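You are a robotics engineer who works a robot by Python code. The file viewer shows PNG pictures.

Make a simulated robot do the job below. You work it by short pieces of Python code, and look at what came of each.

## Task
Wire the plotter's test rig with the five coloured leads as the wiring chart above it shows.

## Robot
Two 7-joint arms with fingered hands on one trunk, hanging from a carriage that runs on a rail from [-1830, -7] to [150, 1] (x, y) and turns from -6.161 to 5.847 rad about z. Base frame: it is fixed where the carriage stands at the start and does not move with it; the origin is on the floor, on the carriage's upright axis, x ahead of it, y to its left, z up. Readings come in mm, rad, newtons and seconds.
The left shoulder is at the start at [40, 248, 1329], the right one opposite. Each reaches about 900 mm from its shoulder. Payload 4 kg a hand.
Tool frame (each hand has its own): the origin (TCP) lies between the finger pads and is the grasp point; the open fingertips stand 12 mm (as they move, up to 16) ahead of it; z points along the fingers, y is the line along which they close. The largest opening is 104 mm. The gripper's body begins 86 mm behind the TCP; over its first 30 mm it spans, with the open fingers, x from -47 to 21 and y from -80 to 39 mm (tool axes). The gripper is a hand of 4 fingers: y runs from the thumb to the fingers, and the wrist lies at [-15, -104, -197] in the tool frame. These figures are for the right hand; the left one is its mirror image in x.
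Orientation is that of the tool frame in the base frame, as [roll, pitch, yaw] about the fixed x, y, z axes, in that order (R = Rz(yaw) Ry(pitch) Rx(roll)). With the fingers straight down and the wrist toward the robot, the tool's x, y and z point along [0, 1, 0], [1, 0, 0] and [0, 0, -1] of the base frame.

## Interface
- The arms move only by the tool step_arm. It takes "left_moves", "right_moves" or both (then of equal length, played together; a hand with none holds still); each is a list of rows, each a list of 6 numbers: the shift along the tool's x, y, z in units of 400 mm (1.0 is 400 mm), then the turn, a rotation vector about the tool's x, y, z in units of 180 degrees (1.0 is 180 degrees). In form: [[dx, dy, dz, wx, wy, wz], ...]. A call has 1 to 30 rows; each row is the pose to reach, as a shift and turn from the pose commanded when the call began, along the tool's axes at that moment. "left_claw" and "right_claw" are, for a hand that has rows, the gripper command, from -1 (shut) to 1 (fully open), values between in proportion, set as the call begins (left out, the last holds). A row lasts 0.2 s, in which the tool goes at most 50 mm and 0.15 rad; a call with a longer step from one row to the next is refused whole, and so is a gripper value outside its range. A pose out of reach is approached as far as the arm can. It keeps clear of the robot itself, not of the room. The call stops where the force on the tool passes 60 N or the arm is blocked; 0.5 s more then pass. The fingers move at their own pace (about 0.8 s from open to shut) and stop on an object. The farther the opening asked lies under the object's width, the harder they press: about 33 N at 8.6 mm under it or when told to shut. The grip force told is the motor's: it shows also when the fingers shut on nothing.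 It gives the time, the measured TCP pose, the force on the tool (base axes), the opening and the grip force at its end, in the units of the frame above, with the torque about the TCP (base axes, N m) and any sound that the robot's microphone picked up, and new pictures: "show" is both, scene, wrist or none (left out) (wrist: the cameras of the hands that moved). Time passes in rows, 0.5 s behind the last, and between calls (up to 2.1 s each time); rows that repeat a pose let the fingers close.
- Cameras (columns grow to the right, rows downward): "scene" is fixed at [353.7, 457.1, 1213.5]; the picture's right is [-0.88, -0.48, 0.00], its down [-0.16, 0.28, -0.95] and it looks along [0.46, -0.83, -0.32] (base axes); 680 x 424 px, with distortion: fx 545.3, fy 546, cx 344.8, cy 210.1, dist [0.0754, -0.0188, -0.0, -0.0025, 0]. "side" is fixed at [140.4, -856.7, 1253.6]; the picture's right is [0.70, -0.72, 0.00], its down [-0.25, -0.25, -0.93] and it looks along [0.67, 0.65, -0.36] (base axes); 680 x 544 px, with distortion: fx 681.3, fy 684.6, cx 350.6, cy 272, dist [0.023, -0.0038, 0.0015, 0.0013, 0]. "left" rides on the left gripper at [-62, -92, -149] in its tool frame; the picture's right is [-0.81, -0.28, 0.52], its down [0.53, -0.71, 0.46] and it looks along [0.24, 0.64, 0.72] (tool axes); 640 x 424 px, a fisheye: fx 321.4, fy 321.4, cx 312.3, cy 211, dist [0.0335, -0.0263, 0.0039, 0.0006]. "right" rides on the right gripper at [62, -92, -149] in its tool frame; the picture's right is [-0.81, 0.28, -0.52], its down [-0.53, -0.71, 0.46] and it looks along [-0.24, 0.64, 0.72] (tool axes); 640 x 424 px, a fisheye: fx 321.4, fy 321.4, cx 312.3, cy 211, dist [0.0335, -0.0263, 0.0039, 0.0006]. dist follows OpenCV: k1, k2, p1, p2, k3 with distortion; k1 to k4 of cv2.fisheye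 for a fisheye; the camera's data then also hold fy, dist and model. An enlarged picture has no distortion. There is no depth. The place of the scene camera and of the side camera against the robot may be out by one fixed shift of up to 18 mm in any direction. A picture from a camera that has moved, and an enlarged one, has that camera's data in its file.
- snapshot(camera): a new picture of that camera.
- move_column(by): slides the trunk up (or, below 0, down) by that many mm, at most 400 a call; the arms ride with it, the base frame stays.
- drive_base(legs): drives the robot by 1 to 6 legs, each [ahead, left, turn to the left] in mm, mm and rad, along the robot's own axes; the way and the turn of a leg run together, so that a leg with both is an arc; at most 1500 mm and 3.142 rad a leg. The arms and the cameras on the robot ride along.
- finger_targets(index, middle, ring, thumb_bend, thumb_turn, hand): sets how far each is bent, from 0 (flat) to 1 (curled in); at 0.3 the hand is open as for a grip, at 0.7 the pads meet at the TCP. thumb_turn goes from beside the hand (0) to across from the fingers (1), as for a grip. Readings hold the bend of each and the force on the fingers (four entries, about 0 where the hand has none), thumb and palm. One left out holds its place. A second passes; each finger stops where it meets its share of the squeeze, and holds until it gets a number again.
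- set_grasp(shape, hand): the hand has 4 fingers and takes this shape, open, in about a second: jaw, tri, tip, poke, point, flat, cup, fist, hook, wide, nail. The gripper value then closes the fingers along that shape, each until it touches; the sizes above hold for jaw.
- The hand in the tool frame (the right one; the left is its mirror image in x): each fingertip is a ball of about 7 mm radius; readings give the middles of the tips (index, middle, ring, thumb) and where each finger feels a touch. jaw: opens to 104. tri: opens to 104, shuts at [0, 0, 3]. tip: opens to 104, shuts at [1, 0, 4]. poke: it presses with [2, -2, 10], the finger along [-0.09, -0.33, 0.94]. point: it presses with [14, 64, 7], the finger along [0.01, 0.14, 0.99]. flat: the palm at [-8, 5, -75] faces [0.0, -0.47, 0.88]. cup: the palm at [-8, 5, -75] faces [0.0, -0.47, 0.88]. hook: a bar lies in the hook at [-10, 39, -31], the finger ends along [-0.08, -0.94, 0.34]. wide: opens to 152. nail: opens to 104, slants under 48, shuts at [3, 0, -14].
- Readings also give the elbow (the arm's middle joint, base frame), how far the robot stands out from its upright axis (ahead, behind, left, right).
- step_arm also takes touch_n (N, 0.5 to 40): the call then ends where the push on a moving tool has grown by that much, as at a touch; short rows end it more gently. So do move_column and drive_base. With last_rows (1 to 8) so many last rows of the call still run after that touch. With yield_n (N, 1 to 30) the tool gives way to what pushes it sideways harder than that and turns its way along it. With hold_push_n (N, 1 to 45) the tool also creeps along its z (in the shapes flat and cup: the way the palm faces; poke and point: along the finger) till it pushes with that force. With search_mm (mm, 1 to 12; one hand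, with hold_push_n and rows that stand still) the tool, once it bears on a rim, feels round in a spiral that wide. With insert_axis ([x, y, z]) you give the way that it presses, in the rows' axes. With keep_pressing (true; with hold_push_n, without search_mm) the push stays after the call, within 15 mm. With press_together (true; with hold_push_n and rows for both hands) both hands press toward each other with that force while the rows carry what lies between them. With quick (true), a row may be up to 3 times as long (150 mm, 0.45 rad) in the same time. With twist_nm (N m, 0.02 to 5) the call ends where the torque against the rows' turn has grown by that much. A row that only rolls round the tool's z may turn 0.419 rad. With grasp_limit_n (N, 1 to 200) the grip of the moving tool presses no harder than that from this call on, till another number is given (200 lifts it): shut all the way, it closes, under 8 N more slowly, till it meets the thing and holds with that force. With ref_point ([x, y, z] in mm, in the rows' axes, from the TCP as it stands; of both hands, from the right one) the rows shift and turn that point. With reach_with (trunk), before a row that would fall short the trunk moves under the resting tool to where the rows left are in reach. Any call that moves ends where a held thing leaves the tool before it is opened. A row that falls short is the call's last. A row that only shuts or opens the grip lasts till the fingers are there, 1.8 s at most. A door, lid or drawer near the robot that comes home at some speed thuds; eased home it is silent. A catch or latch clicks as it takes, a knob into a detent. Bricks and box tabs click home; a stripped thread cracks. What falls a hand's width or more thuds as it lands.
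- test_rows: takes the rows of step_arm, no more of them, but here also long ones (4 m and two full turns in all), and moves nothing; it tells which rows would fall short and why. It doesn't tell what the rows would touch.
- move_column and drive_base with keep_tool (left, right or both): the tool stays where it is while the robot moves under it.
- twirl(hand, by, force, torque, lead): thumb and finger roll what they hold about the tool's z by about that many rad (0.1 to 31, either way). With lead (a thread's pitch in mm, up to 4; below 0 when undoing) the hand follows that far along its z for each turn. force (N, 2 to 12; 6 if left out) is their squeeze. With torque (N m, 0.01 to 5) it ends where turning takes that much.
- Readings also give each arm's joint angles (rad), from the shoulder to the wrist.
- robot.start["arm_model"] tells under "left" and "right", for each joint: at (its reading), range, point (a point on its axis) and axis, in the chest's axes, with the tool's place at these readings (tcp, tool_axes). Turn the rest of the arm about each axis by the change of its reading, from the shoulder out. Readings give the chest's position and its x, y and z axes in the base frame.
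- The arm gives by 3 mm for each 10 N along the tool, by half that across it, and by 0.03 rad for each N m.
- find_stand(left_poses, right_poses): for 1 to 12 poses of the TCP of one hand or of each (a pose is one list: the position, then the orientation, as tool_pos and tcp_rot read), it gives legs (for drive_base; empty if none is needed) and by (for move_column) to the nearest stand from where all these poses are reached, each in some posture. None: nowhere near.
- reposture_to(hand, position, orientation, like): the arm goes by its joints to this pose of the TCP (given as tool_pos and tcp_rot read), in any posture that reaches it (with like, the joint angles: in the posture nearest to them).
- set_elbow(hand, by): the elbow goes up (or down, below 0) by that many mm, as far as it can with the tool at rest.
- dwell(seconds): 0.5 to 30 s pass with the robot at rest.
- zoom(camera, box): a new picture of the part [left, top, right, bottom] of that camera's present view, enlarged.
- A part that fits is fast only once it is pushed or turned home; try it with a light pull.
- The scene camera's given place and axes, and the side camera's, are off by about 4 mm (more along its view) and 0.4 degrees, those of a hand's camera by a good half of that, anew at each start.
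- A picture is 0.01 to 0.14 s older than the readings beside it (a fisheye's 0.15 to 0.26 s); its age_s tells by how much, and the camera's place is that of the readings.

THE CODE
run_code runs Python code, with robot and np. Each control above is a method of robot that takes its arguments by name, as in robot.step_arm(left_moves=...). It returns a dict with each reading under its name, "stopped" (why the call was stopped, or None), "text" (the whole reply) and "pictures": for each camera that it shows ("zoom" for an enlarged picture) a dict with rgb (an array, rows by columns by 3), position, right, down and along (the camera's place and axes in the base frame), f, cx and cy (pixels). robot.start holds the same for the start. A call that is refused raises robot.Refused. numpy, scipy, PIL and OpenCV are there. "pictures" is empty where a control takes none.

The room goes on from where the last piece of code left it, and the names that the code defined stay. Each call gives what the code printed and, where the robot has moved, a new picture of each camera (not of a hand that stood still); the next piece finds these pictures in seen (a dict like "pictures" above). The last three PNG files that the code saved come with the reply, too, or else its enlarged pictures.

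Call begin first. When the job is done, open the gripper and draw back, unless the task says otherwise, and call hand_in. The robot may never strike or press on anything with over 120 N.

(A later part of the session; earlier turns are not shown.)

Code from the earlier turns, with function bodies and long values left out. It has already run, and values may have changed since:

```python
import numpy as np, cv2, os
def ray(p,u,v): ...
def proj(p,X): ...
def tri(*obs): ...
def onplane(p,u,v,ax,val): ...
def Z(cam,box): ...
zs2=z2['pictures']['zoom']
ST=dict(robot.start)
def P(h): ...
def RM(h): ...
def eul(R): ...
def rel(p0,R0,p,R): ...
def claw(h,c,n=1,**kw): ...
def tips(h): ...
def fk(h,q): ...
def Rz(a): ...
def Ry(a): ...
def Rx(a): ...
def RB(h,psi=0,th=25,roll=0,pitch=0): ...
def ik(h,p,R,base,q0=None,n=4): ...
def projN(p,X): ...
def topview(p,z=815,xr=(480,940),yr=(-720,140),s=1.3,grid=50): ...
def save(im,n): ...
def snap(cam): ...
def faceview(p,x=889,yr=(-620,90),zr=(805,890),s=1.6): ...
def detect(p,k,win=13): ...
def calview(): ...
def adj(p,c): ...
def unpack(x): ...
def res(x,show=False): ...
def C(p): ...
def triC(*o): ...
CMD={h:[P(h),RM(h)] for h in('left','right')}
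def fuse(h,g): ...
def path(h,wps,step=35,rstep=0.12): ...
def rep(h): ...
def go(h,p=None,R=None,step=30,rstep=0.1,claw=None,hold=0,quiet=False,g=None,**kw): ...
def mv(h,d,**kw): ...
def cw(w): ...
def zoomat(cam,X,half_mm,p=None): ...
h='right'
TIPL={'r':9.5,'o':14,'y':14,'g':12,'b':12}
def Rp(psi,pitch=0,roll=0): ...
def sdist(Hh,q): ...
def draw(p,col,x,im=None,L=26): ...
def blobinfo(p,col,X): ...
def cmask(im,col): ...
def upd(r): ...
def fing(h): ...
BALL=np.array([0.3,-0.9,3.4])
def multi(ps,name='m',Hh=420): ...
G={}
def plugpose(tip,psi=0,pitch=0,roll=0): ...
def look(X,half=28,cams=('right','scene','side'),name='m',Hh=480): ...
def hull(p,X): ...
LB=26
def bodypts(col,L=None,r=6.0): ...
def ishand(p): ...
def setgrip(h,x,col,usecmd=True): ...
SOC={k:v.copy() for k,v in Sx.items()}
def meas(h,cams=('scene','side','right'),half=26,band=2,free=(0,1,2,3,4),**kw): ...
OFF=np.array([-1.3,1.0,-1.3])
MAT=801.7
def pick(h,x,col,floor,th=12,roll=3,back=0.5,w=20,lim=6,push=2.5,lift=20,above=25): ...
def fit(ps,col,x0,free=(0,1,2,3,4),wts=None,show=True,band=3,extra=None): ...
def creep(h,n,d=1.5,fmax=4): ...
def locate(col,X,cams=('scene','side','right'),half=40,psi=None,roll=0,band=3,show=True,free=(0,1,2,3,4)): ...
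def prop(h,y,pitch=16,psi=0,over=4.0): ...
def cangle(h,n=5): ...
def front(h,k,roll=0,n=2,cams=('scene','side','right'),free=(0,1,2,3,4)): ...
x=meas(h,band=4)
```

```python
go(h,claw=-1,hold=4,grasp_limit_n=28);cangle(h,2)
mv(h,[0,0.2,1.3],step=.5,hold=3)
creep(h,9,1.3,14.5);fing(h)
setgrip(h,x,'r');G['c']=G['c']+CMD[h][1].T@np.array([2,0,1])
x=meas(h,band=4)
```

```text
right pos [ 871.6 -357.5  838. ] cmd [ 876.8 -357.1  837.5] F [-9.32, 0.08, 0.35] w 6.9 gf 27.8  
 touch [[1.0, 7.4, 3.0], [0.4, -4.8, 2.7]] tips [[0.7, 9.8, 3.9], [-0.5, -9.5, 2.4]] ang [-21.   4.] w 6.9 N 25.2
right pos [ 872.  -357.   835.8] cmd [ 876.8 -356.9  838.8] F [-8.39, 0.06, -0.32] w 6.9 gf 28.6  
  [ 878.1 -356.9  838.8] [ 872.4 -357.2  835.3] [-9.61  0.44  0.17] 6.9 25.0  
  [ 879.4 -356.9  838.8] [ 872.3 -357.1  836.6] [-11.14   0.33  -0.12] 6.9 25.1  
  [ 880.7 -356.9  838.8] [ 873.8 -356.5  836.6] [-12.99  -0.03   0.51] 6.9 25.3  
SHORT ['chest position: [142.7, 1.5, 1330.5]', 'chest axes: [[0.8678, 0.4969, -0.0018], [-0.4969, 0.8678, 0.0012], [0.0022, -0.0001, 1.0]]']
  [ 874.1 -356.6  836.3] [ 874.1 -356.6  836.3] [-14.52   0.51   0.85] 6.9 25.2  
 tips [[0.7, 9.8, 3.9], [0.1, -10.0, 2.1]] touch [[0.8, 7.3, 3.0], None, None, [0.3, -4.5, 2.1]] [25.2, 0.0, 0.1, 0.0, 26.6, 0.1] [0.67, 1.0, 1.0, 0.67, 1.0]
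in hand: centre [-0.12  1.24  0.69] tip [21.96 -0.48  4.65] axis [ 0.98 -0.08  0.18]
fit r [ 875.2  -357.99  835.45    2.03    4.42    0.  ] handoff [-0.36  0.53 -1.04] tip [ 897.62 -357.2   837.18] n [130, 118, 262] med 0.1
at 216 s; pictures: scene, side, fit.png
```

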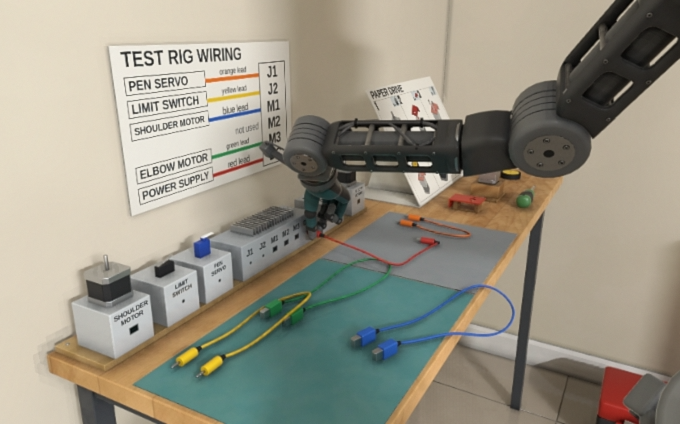

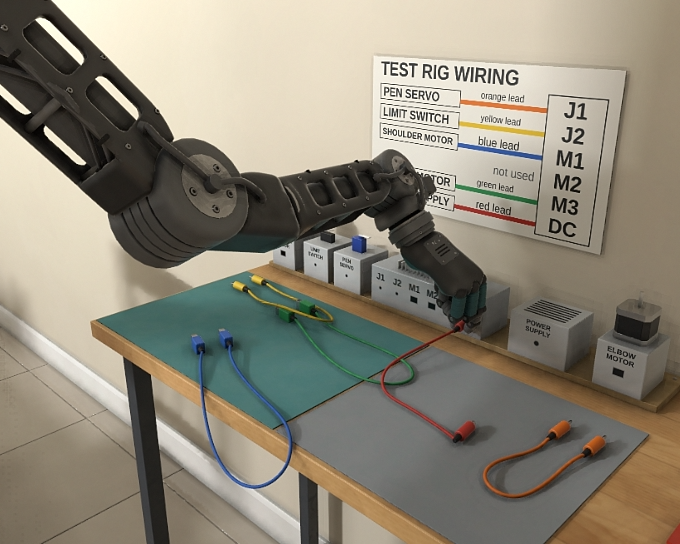

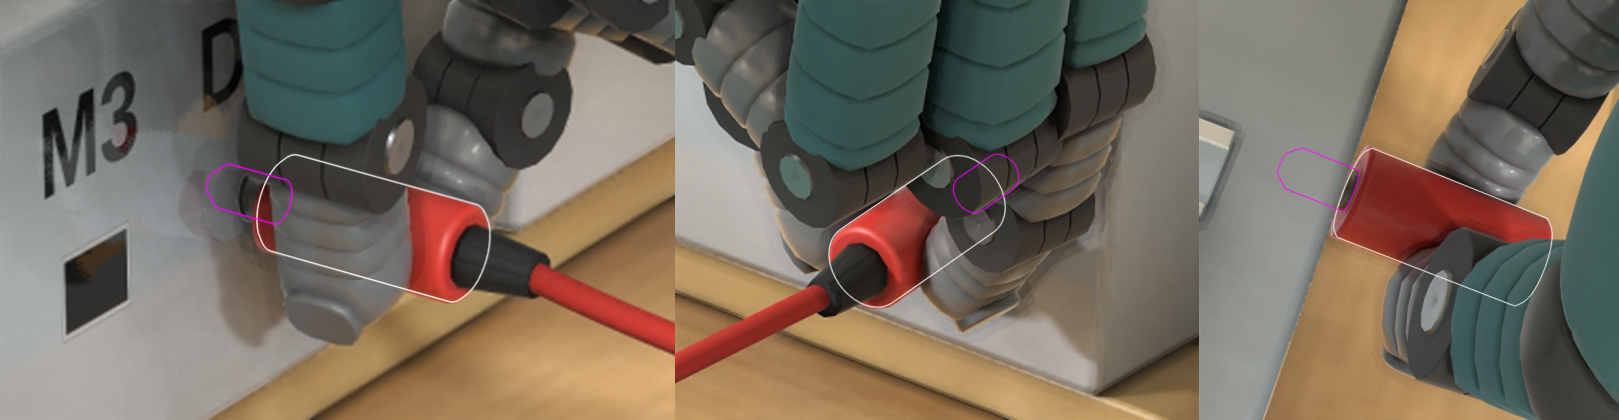

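```python
CMD[h][0]=np.array([882.0,-356.9,838.8])
CMD[h][1]=CMD[h][1]
def nudge(h,d,hold=3,**kw):
    p,R=CMD[h];d=np.array(d,float);n=int(max(1,np.ceil(np.linalg.norm(d)/.75)))
    rows=[[float(a) for a in list(R.T@(d*i/n)/400)+[0,0,0]] for i in range(1,n+1)];rows+=[rows[-1]]*hold
    r=upd(robot.step_arm(**{h+'_moves':rows},**kw));CMD[h][0]=p+d
    F=np.array(ST.get(h+'_mean force') if ST['_mean'] else ST[h+'_force'])
    print(' ',CMD[h][0].round(1),P(h),F,ST[h+'_grip_width'],ST[h+'_finger forces'][0],(r['stopped'] or '')[:70],ST['_snd']);return r,F
for i in range(3): nudge(h,[0,0.25,1.0])
def measat(x,h='right',cams=('scene','side','right'),half=26,band=3,free=(0,1,2,3,4)):
    ps=[zoomat(cm,x[:3]+Rp(*x[3:])[:,0]*4,half*(1 if cm in('left','right') else 1.4)) for cm in cams];G['ps']=ps
    return fit(ps,G['col'],x,band=band,free=free)
x=measat(x)
```

```text
[ 882.  -356.6  839.8] [ 876.3 -356.1  839.2] [-10.11   0.39  -0.04] 6.9 25.4  heard: snap
  [ 882.  -356.4  840.8] [ 876.1 -355.8  838.1] [-8.95 -0.51 -2.34] 6.9 25.8  
  [ 882.  -356.2  841.8] [ 876.  -355.7  838.3] [-8.53 -0.74 -3.28] 6.9 25.8  
fit r [ 878.98 -357.29  837.17   -0.43   -2.05    0.  ] handoff [-2.9   0.18  0.01] tip [ 901.46 -357.46  836.36] n [111, 116, 232] med 0.12
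at 220 s; pictures: scene, side, fit.png
```

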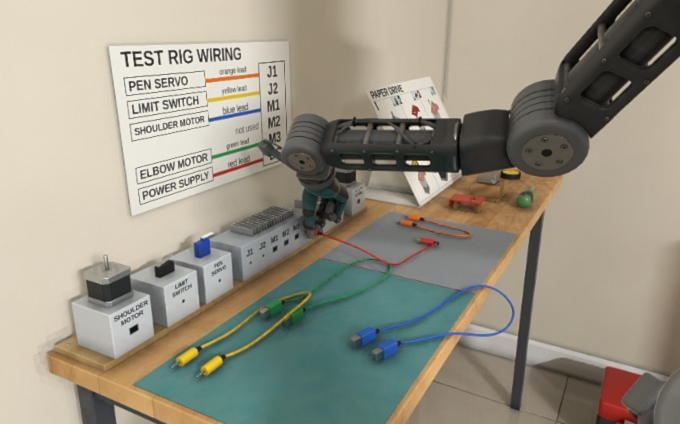

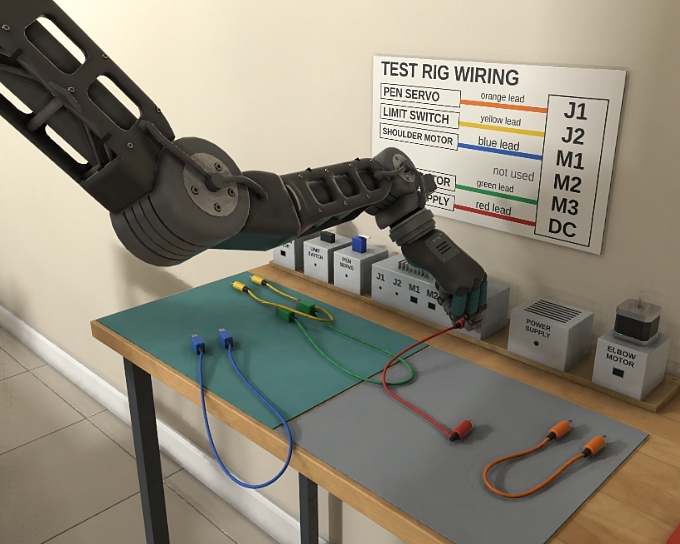

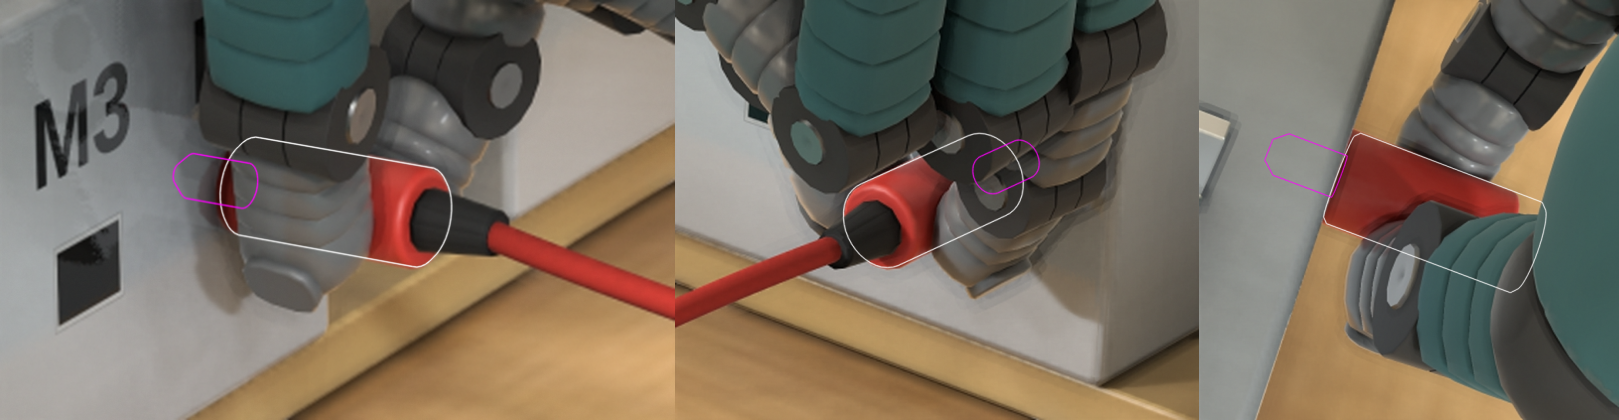

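```python
nudge(h,[-3,-0.3,-2.8]);nudge(h,[-3,0,-.5]);nudge(h,[-1.5,0,0]);nudge(h,[1.2,0,0])
claw(h,cw(18),5,grasp_limit_n=200);CMD[h][0]=P(h)
mv(h,[-8,0,30],step=5,touch_n=4);mv(h,[-40,0,30],hold=1)
x=measat(np.array([879,-357.4,837,0,0,0]));DONE={'DC':x}
x2=locate('r',[700,-500,809],psi=20,cams=('scene','side'),show=False)
save(topview(C(snap('side')),z=809),'top')
```

```text
[ 879.  -356.4  839. ] [ 876.4 -356.2  838.6] [-5.13 -0.69 -1.55] 6.9 25.9  
  [ 876.  -356.4  838.5] [ 875.5 -354.9  838.3] [-1.96 -1.   -1.48] 7.0 25.9  
  [ 874.5 -356.4  838.5] [ 875.  -354.9  838.7] [ 1.08  0.39 -2.42] 7.0 25.0  
  [ 875.7 -356.4  838.5] [ 875.3 -354.8  838.6] [ 0.51  0.22 -0.88] 7.0 26.1  
right pos [ 866.8 -355.2  870. ] cmd [ 867.3 -355.9  869.6] F [0.7, 0.4, -0.2] w 21.1 gf 0.1  
right pos [ 826.1 -355.2  899.4] cmd [ 827.  -355.7  899.6] F [-0.5, 0.0, -0.2] w 21.1 gf 0.1  
fit r [ 879.54 -356.86  837.38   -2.24   -1.34    0.  ] handoff [-5.32  2.52  4.95] tip [ 902.02 -357.74  836.85] n [268, 272, 386] med 0.11
[[695.1, -485.2, 809.0], [698.9, -484.0, 809.0]]
fit r [ 695.29 -484.69  809.63    6.62   -0.81    0.  ] handoff [-1.3  1.  -1.3] tip [ 717.63 -482.09  809.31] n [224, 180] med 0.22
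at 230 s; pictures: scene, right, side, fit.png, top.png
```

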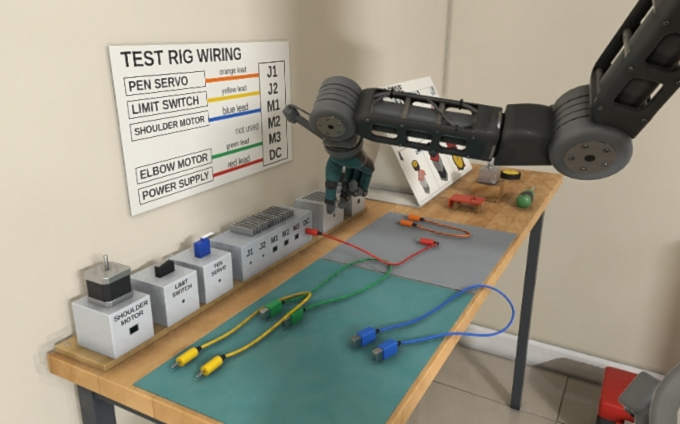

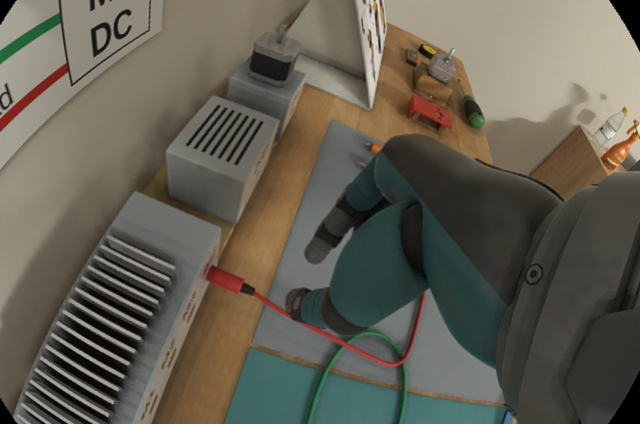

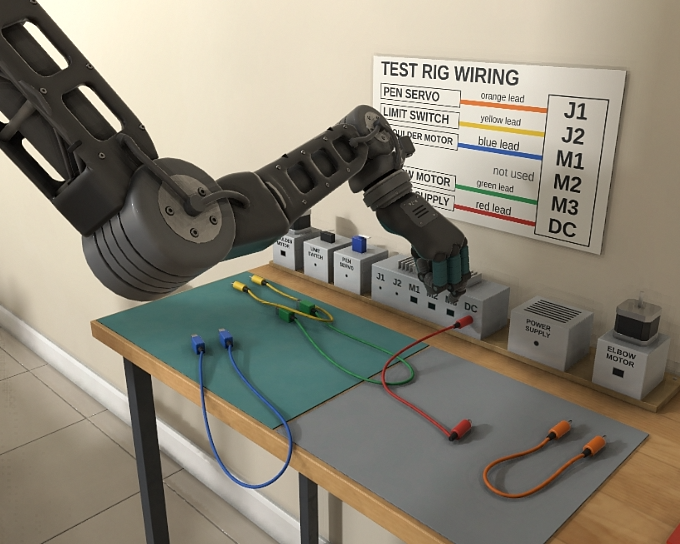

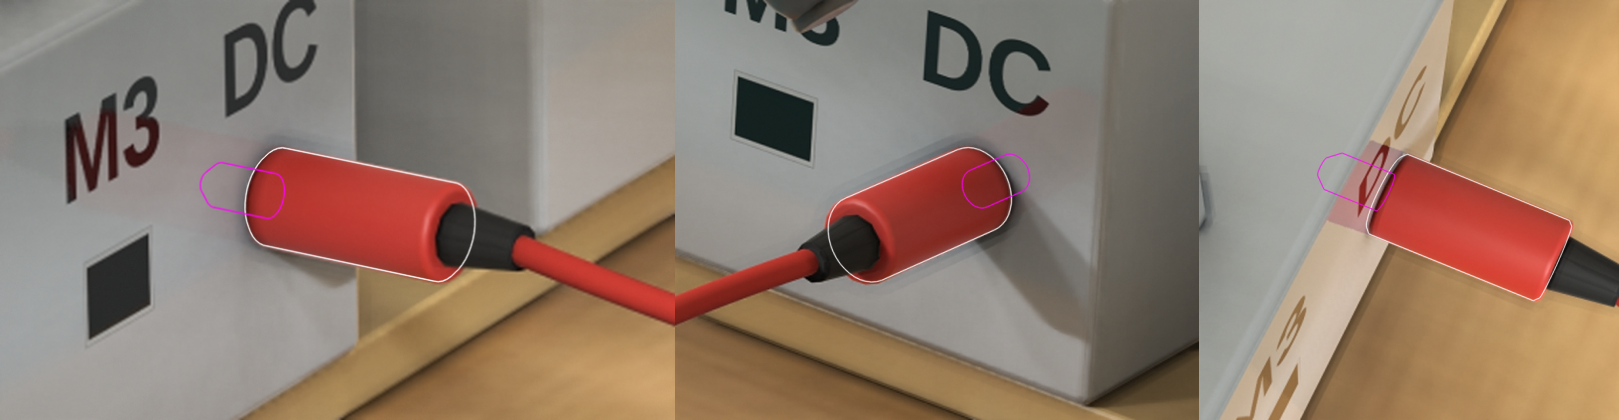

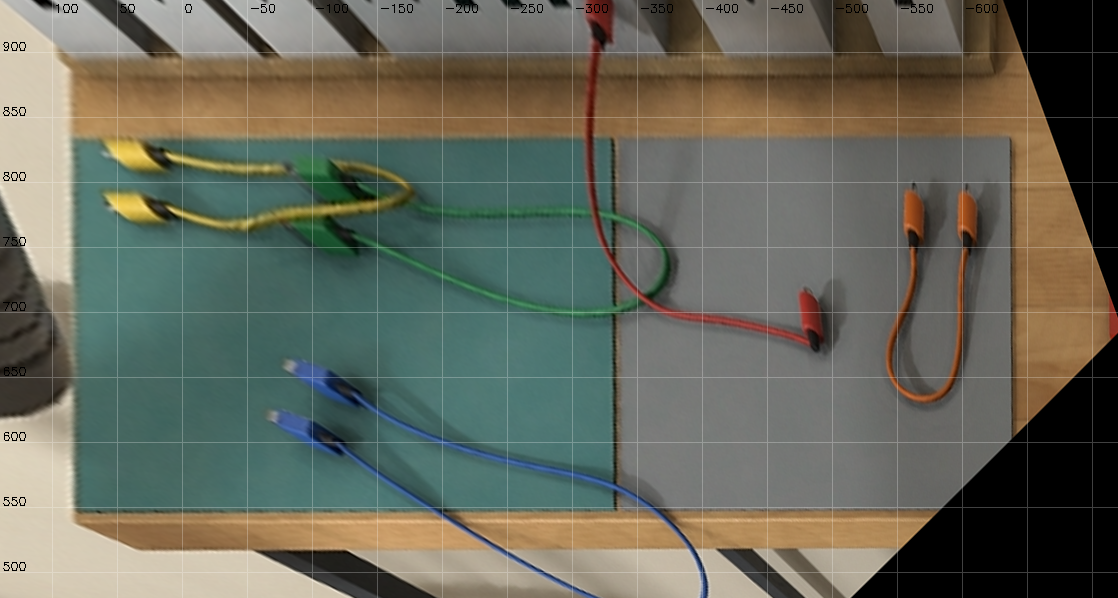

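```python
def regrip(h,y,lim=20,psi=0):
    if not prop(h,y,psi=psi):return None
    claw(h,cw(16),5)
    r=mv(h,[0,0,-9],step=.7,touch_n=1.5,quiet=True);rep(h);fing(h)
    G['c']=BALL-OFF@CMD[h][1]+CMD[h][1].T@np.array([0,0,2.5])
    x=meas(h,band=3.5)
    dl=Rp(*x[3:]).T@(x[:3]+OFF-P(h)-RM(h)@BALL);print('plug-ball in plug axes',dl)
    return x,dl
def firm(h,dl,lim=20):
    mv(h,[np.clip(dl[0]-0.5,-3,0.5),np.clip(dl[1]*.5,-2,2),max(0.4,dl[2]-2.3)],quiet=True)
    go(h,claw=-1,hold=6,grasp_limit_n=8,quiet=True);cangle(h,2)
    r=mv(h,[-2,0,6],step=2,hold=1)
    go(h,claw=-1,hold=6,grasp_limit_n=lim,quiet=True);cangle(h,3)
    G['c']=CMD[h][1].T@np.zeros(3)+np.array([3,0,1.5])
    x=meas(h,band=3.5);setgrip(h,x,G['col']);return x
go(h,[700,-480,860],RB(h,7,12))
ok=pick(h,x2,'r',MAT,roll=2)
if ok:
    x=meas(h,band=3.5);setgrip(h,x,'r')
    go(h,*plugpose([800,-440,845],3,8),step=12);fing(h)
    out=regrip(h,-401)
```

```text
right pos [ 699.9 -479.4  859.2] cmd [ 700.  -479.8  859.8] F [0.7, 0.1, 0.1] w 20.4 gf 0.0  
right pos [ 692.4 -483.3  817. ] cmd [ 692.6 -484.9  817.4] F [0.6, -0.4, 0.1] w 21.8 gf 0.1  
right pos [ 692.6 -484.3  814.8] cmd [ 692.6 -484.9  814.8] F [-0.7, 0.4, 0.1] w 22.9 gf 0.1 STOP: stopped in row 4 (right hand): the force on the tool changed by as much as was asked; the commanded pose now lies on the row's line, as far along as the tool got 
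 tips [[-0.3, 18.0, 4.1], [1.2, -18.9, 3.3]] touch None [0.0, 0.0, 0.0, 0.0, 0.0, 0.1] [0.61, 0.93, 0.95, 0.61, 1.0]
right pos [ 693.  -485.   815.1] cmd [ 693.  -485.   815.1] F [-0.33, 0.16, 2.35] w 8.9 gf 5.6  
 tips [[1.0, 10.2, 3.8], [0.6, -12.2, 3.1]] touch [[0.1, 5.4, 5.4], None, None, [0.2, -5.8, 5.1]] [5.1, 0.0, 0.1, 0.0, 5.9, 0.1] [0.68, 1.0, 1.0, 0.66, 1.0]
right pos [ 694.4 -483.   834. ] cmd [ 693.  -485.   835.1] F [0.0, 0.0, -0.3] w 6.7 gf 5.7  
 tips [[1.0, 10.2, 3.8], [0.4, -11.2, 3.0]] touch [[0.2, 4.9, 5.8], None, None, [0.3, -6.1, 5.1]] [4.8, 0.1, 0.0, 0.1, 5.3, 0.0] [0.67, 1.0, 1.0, 0.68, 1.0]
fit r [ 695.7  -484.1   827.87    8.2    -0.13   -0.  ] handoff [-0.27  2.24  2.51] tip [ 717.97 -480.89  827.82] n [171, 100, 232] med 0.09
in hand: centre [ 1.2  -0.34  7.67] tip [23.18 -0.98 12.45] axis [ 0.98 -0.03  0.21]
right pos [ 774.7 -442.5  847.2] cmd [ 774.2 -442.   848.3] F [-1.0, -0.5, 0.3] w 6.8 gf 6.1  
 tips [[1.1, 10.6, 3.9], [0.9, -9.5, 3.1]] touch [[0.7, 6.4, 6.0], None, None, [0.4, -5.3, 4.2]] [5.0, 0.0, 0.0, 0.1, 4.9, 0.0] [0.66, 1.0, 1.0, 0.67, 1.0]
right pos [ 878.3 -401.5  820.6] cmd [ 877.5 -401.6  820.3] F [0.3, 0.8, -0.3] w 8.8 gf 6.0  
 tips [[1.1, 10.5, 3.1], [-0.1, -11.8, 2.1]] touch [[-0.6, 6.2, 5.1], None, None, [0.0, -6.2, 3.9]] [4.6, 0.0, 0.0, 0.1, 4.5, 0.0] [0.67, 1.0, 1.0, 0.66, 1.0]
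right pos [ 877.  -401.4  812.7] cmd [ 877.5 -401.6  812.7] F [-0.5, -0.6, 0.9] w 15.3 gf 0.1 STOP: stopped in row 13 (right hand): the force on the tool changed by as much as was asked; the commanded pose now lies on the row's line, as far along as the tool got 
 tips [[-0.8, 14.3, 3.4], [-0.4, -17.0, 3.0]] touch [[-5.2, 15.7, 10.5], None, None, None] [0.5, 0.1, 0.1, 0.1, 0.1, 0.0] [0.63, 0.93, 0.95, 0.64, 1.0]
fit r [ 882.34 -399.94  812.6    -1.8    11.38    0.01] handoff [-1.65  0.05 -0.27] tip [ 904.39 -400.63  817.03] n [160, 0, 366] med 0.19
plug-ball in plug axes [2.33 1.55 0.96]
at 253 s; pictures: scene, right, side, fit.png
```

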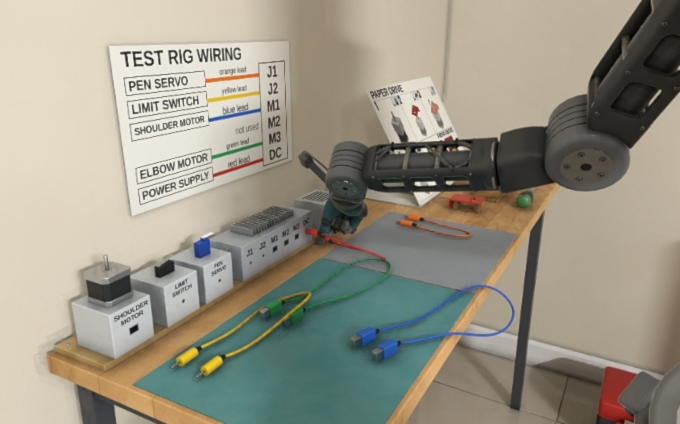

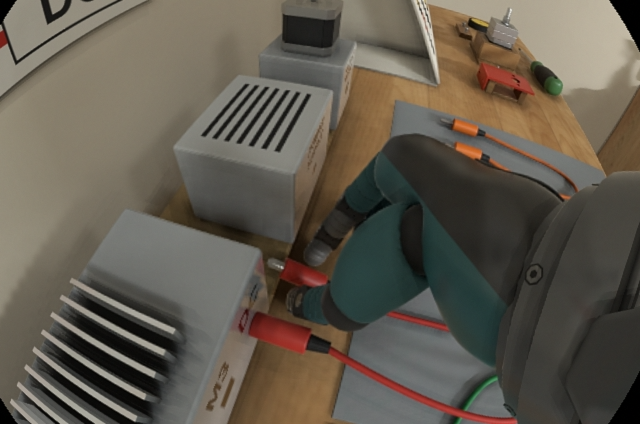

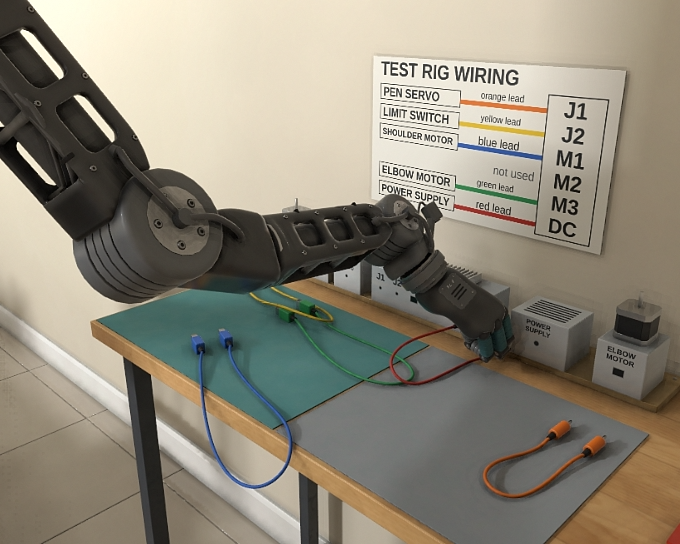

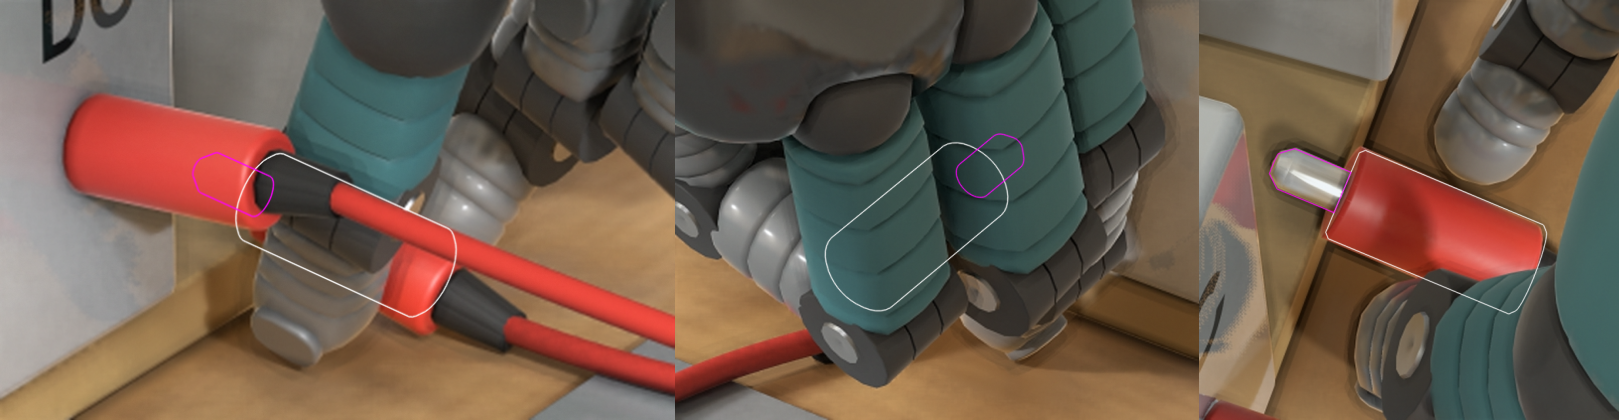

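```python
x=fit(G['ps'],'r',[881,-399.5,812,-1,25,0],band=1.5)
dl=Rp(*x[3:]).T@(x[:3]+OFF-P(h)-RM(h)@BALL);print(dl)
```

```text
fit r [ 882.27 -399.83  812.64   -1.8    11.38    0.  ] handoff [-1.59 -0.05 -0.3 ] tip [ 904.32 -400.52  817.08] n [160, 0, 366] med 0.19
[2.27 1.65 1.02]
at 253 s; pictures: fit.png
```

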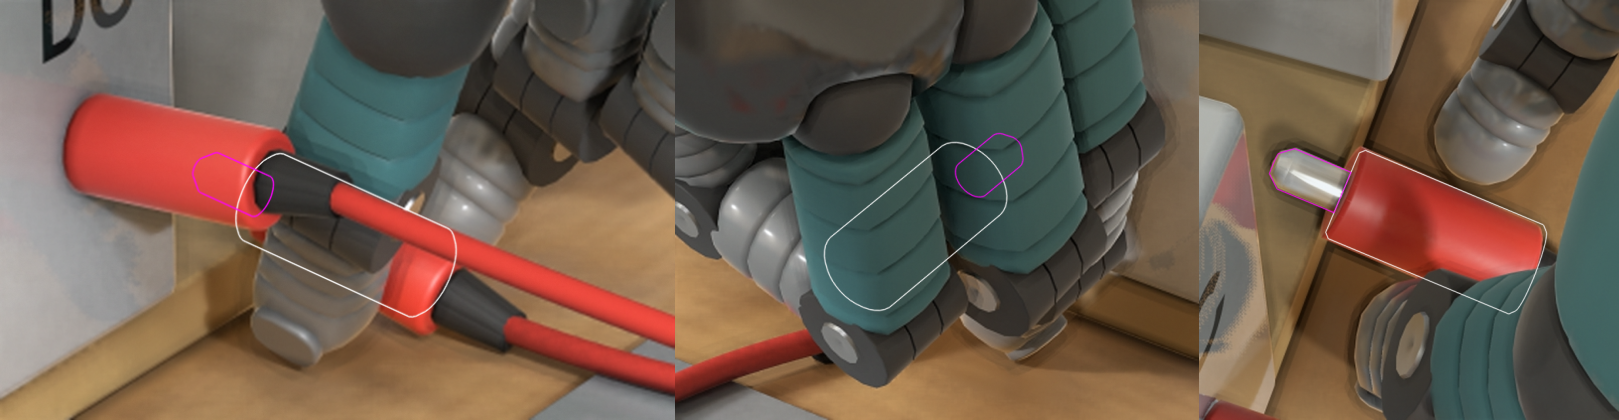

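```python
d,b,a=G['ps']
print('relief end',onplane(C(d),514,335,1,-399.3),'rear',onplane(C(d),432,298,1,-399.3))
print('ball',P(h)+RM(h)@BALL-OFF)
e=zoomat('right',[885,-400,811],18);f=zoomat('scene',[875,-400,808],22);multi([e,f],Hh=520)
```

```text
relief end [ 858.   -399.3   804.55] rear [ 869.74 -399.3   807.08]
ball [ 880.2  -401.41  811.19]
at 253 s; pictures: m.png
```

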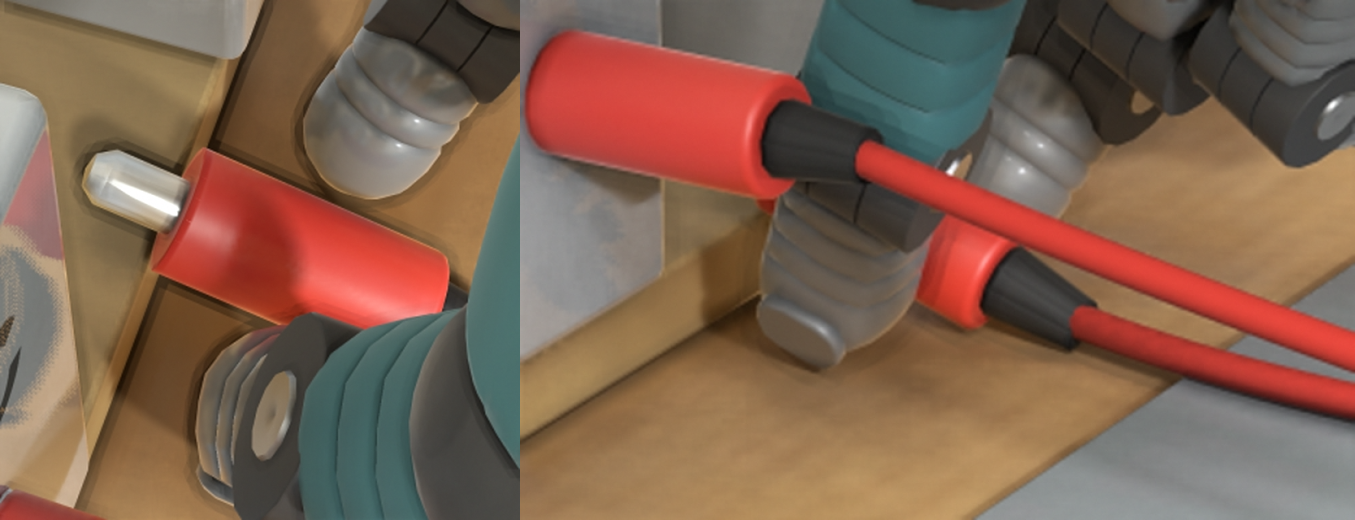

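```python
mv(h,[0.5,1,0.2],quiet=True)
go(h,claw=-1,hold=6,grasp_limit_n=7,quiet=True);cangle(h,2)
mv(h,[-4,-3,8],step=2,hold=1)
G['R']=CMD[h][1].T@Rp(-1,13,0);G['c']=np.array([2,0,4.5]);G['tip']=G['c']+G['R'][:,0]*22.5
go(h,*plugpose([875,-420,835],0,10),step=8,quiet=True)
go(h,*plugpose([875,-515,835],0,10),step=12,hold=1)
x=meas(h,band=3.5);setgrip(h,x,'r');cangle(h,2)
print(onplane(C(zs2),324,341,2,811.2),onplane(C(zs2),411,378,2,811.2))
```

```text
touch [[0.5, 7.1, 4.2], [1.2, -5.1, 2.6]] tips [[1.4, 11.4, 4.1], [0.2, -10.7, 3.1]] ang [ 1. -6.] w 6.7 N 7.2
right pos [ 874.1 -401.9  822.2] cmd [ 874.  -403.6  820.9] F [-0.5, 0.4, 0.1] w 6.6 gf 7.0  
right pos [ 848.9 -515.9  834.5] cmd [ 849.1 -515.3  834.4] F [0.0, -0.2, 0.6] w 7.2 gf 6.7  
fit r [ 852.41 -514.87  834.38   -2.18   15.37    0.05] handoff [-0.37  0.44 -0.74] tip [ 874.09 -515.69  840.34] n [112, 0, 278] med 0.1
in hand: centre [ 3.03 -0.46  1.43] tip [25.19  0.06  5.29] axis [0.98 0.02 0.17]
 touch [[0.8, 5.8, 4.5], [0.9, -5.6, 3.0]] tips [[0.8, 10.9, 3.9], [0.2, -11.9, 3.3]] ang [ 7. -2.] w 7.3 N 6.9
[ 896.82 -503.28  811.2 ] [ 893.37 -543.35  811.2 ]
at 263 s; pictures: scene, right, side, fit.png
```

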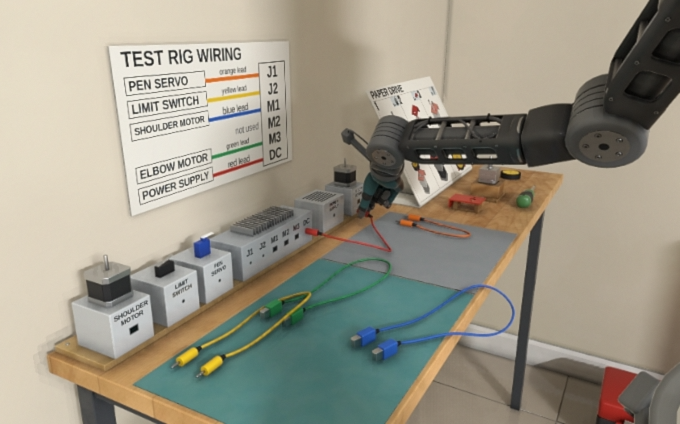

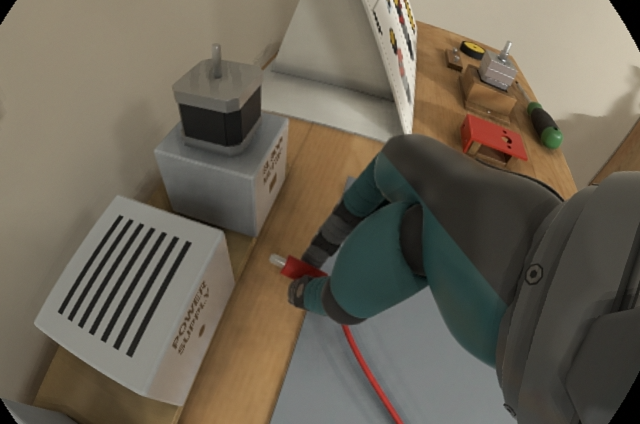

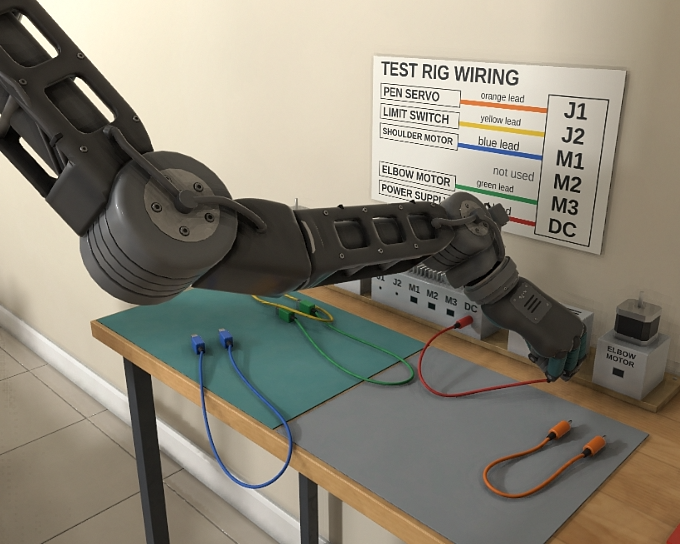

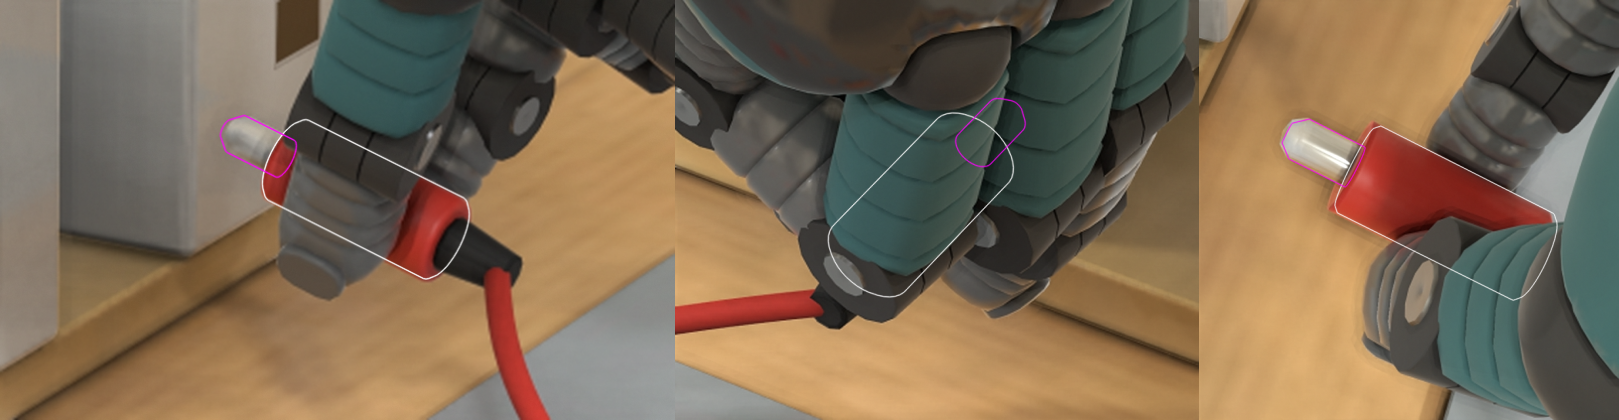

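```python
go(h,claw=-1,hold=6,grasp_limit_n=20,quiet=True);cangle(h,4)
x=front(h,'PW');cangle(h,3)
```

```text
touch [[1.2, 6.0, 4.2], [0.6, -6.2, 3.0]] tips [[0.8, 11.4, 4.1], [0.2, -11.4, 2.7]] ang [1. 4.] w 6.5 N 18.7
right pos [ 863.6 -461.8  838.2] cmd [ 862.8 -462.8  837.9] F [0.27, 0.41, 0.3] w 6.7 gf 20.0  
fit r [ 865.18 -462.08  836.3     6.12    1.36    0.  ] handoff [-1.    1.62 -0.23] tip [ 887.55 -459.69  836.83] n [135, 98, 250] med 0.1
in hand: centre [ 2.13 -0.59  1.99] tip [24.28 -2.49  5.43] axis [ 0.98 -0.08  0.15]
right pos [ 865.3 -462.4  840.3] cmd [ 865.6 -463.9  838.5] F [0.0, 0.17, -0.42] w 6.2 gf 19.6  
fit r [ 868.15 -463.64  836.98   -4.1     2.03    0.  ] handoff [ 0.08  1.21 -0.85] tip [ 890.58 -465.25  837.78] n [137, 92, 230] med 0.09
in hand: centre [ 2.3  -0.26  1.91] tip [24.64  0.49  4.55] axis [0.99 0.03 0.12]
right pos [ 865.4 -461.8  838.5] cmd [ 865.5 -461.8  838.4] F [0.14, -0.24, 0.16] w 6.2 gf 20.7  
fit r [ 867.63 -461.8   836.85   -2.17   -0.63   -0.  ] handoff [ 0.34 -0.12 -0.29] tip [ 890.11 -462.65  836.61] n [134, 105, 228] med 0.09
in hand: centre [1.95 0.04 1.84] tip [24.23  0.93  4.87] axis [0.99 0.04 0.13]
err [-2.36 -0.43 -0.39]
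 touch [[1.1, 6.1, 4.1], [0.9, -5.9, 3.1]] tips [[0.7, 10.2, 3.2], [-0.2, -11.2, 2.2]] ang [13. 10.] w 6.2 N 19.1
at 274 s; pictures: scene, right, side, fit.png
```

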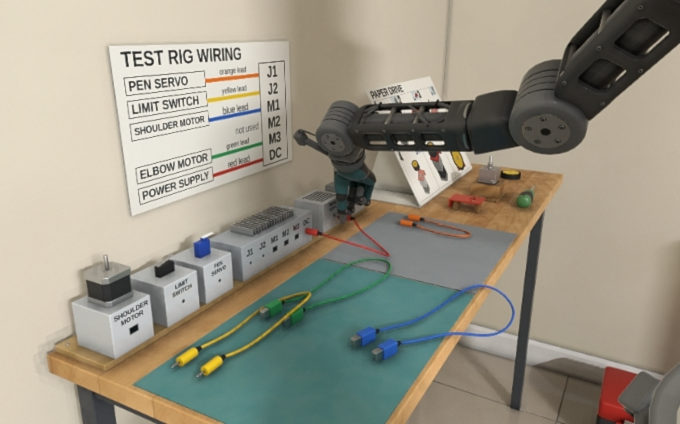

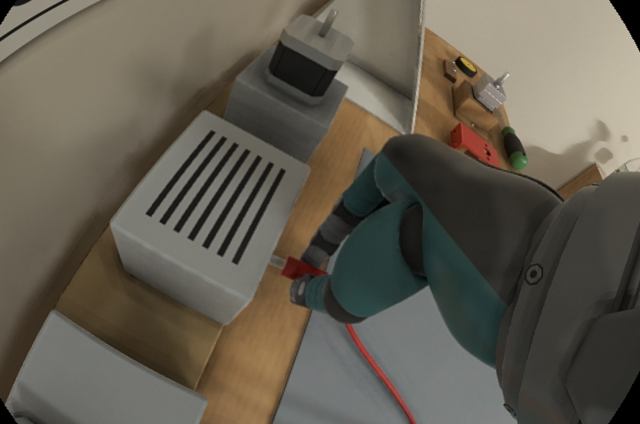

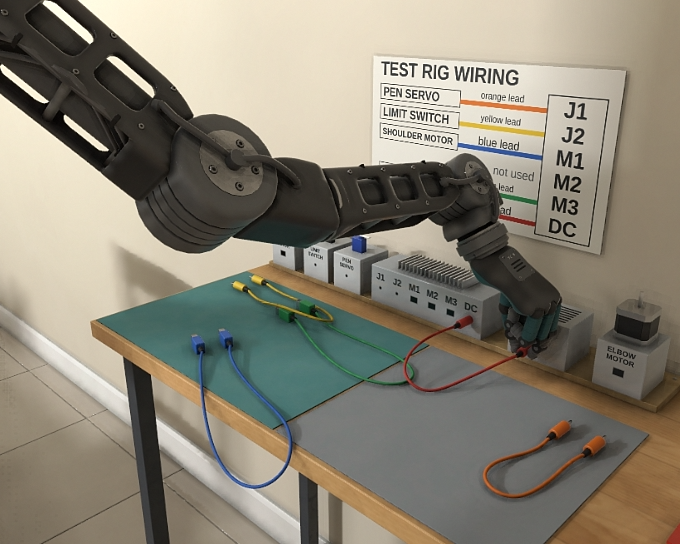

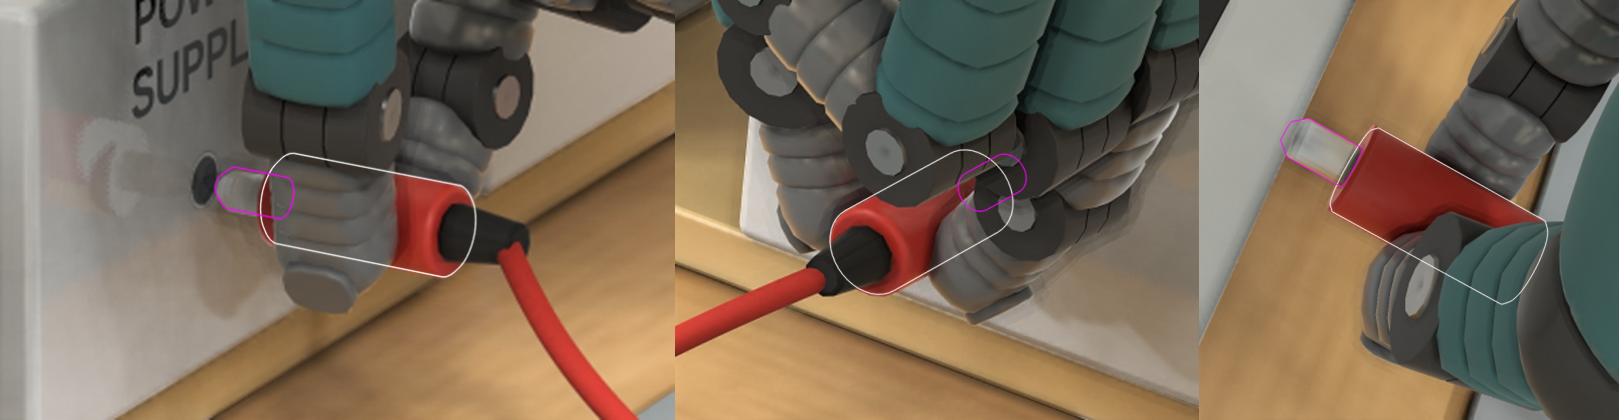

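```python
def push(h,n=18,fmax=15,kz=0.17,ky=0.03,d=1.3):
    fprev=0;G.setdefault('zc',0)
    for i in range(n):
        dz=max(0,kz*fprev-G['zc']);G['zc']+=dz
        r,F=nudge(h,[d,ky*dz/kz,dz],hold=2)
        fprev=-F[0]
        if 'snap' in ST['_snd'] or 'click' in ST['_snd']:return 'snap'
        if r['stopped']:return 'stopped'
        if fprev>fmax or np.hypot(F[1],F[2])>5:return 'force'
    return 'n'
nudge(h,[0,0.4,0.3],hold=1);G['zc']=0
print(push(h,16,14));fing(h)
x=measat(np.r_[SOC['PW']+[-16,0,0],0,0,0],band=4)
```

```text
[ 865.5 -461.4  838.7] [ 866.4 -461.   839.3] [-0.7  0.7 -0.9] 6.2 19.1  
  [ 866.8 -461.4  838.7] [ 865.8 -460.8  839.4] [ 0.05 -0.07  0.06] 6.2 19.1  
  [ 868.1 -461.4  838.7] [ 868.8 -460.3  837.9] [ 0.13 -0.14 -0.41] 6.4 20.3  
  [ 869.4 -461.4  838.7] [ 869.3 -460.1  837.9] [-0.83 -0.25 -0.38] 6.4 20.5  
  [ 870.7 -461.4  838.9] [ 868.8 -460.1  839.2] [-1.47 -0.88 -0.11] 6.4 20.7  
  [ 872.  -461.4  839. ] [ 871.1 -462.2  837.5] [-2.89 -1.19  0.19] 6.5 20.8  
  [ 873.3 -461.4  839.2] [ 871.8 -462.1  839.5] [-4.04 -1.17 -0.54] 6.5 20.8  
  [ 874.6 -461.3  839.4] [ 872.2 -462.3  839.4] [-5.49 -1.19 -0.35] 6.5 20.8  
  [ 875.9 -461.3  839.7] [ 872.7 -461.6  839.5] [-6.18 -1.74  0.43] 6.4 20.4  
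  [ 877.2 -461.3  839.8] [ 873.1 -461.4  839.8] [-6.71 -1.39  0.16] 5.5 19.9  
  [ 878.5 -461.2  839.9] [ 874.4 -460.1  838.5] [-8.25 -1.81  0.76] 5.5 19.8  
  [ 879.8 -461.2  840.1] [ 874.9 -460.6  838.4] [-9.44 -1.57  0.39] 5.5 19.6  
  [ 881.1 -461.2  840.3] [ 875.1 -462.5  839.7] [-10.75  -1.69   0.6 ] 5.7 20.1  
  [ 882.4 -461.1  840.6] [ 875.4 -462.5  839.2] [-11.63  -1.95   0.66] 5.7 19.7  
  [ 883.7 -461.1  840.7] [ 878.7 -462.   839.2] [-10.19  -1.26   0.31] 6.7 20.3  heard: snap
snap
 tips [[1.3, 11.7, 3.6], [0.1, -10.3, 2.9]] touch [[0.9, 6.9, 4.0], None, None, [1.4, -4.9, 2.6]] [20.3, 0.1, 0.1, 0.0, 19.6, 0.0] [0.67, 1.0, 1.0, 0.68, 1.0]
fit r [ 873.43 -462.94  837.26    0.16   -0.49    0.  ] handoff [-0.89  1.43 -0.3 ] tip [ 895.93 -462.87  837.07] n [94, 124, 200] med 0.18
at 287 s; pictures: scene, right, side, fit.png
```

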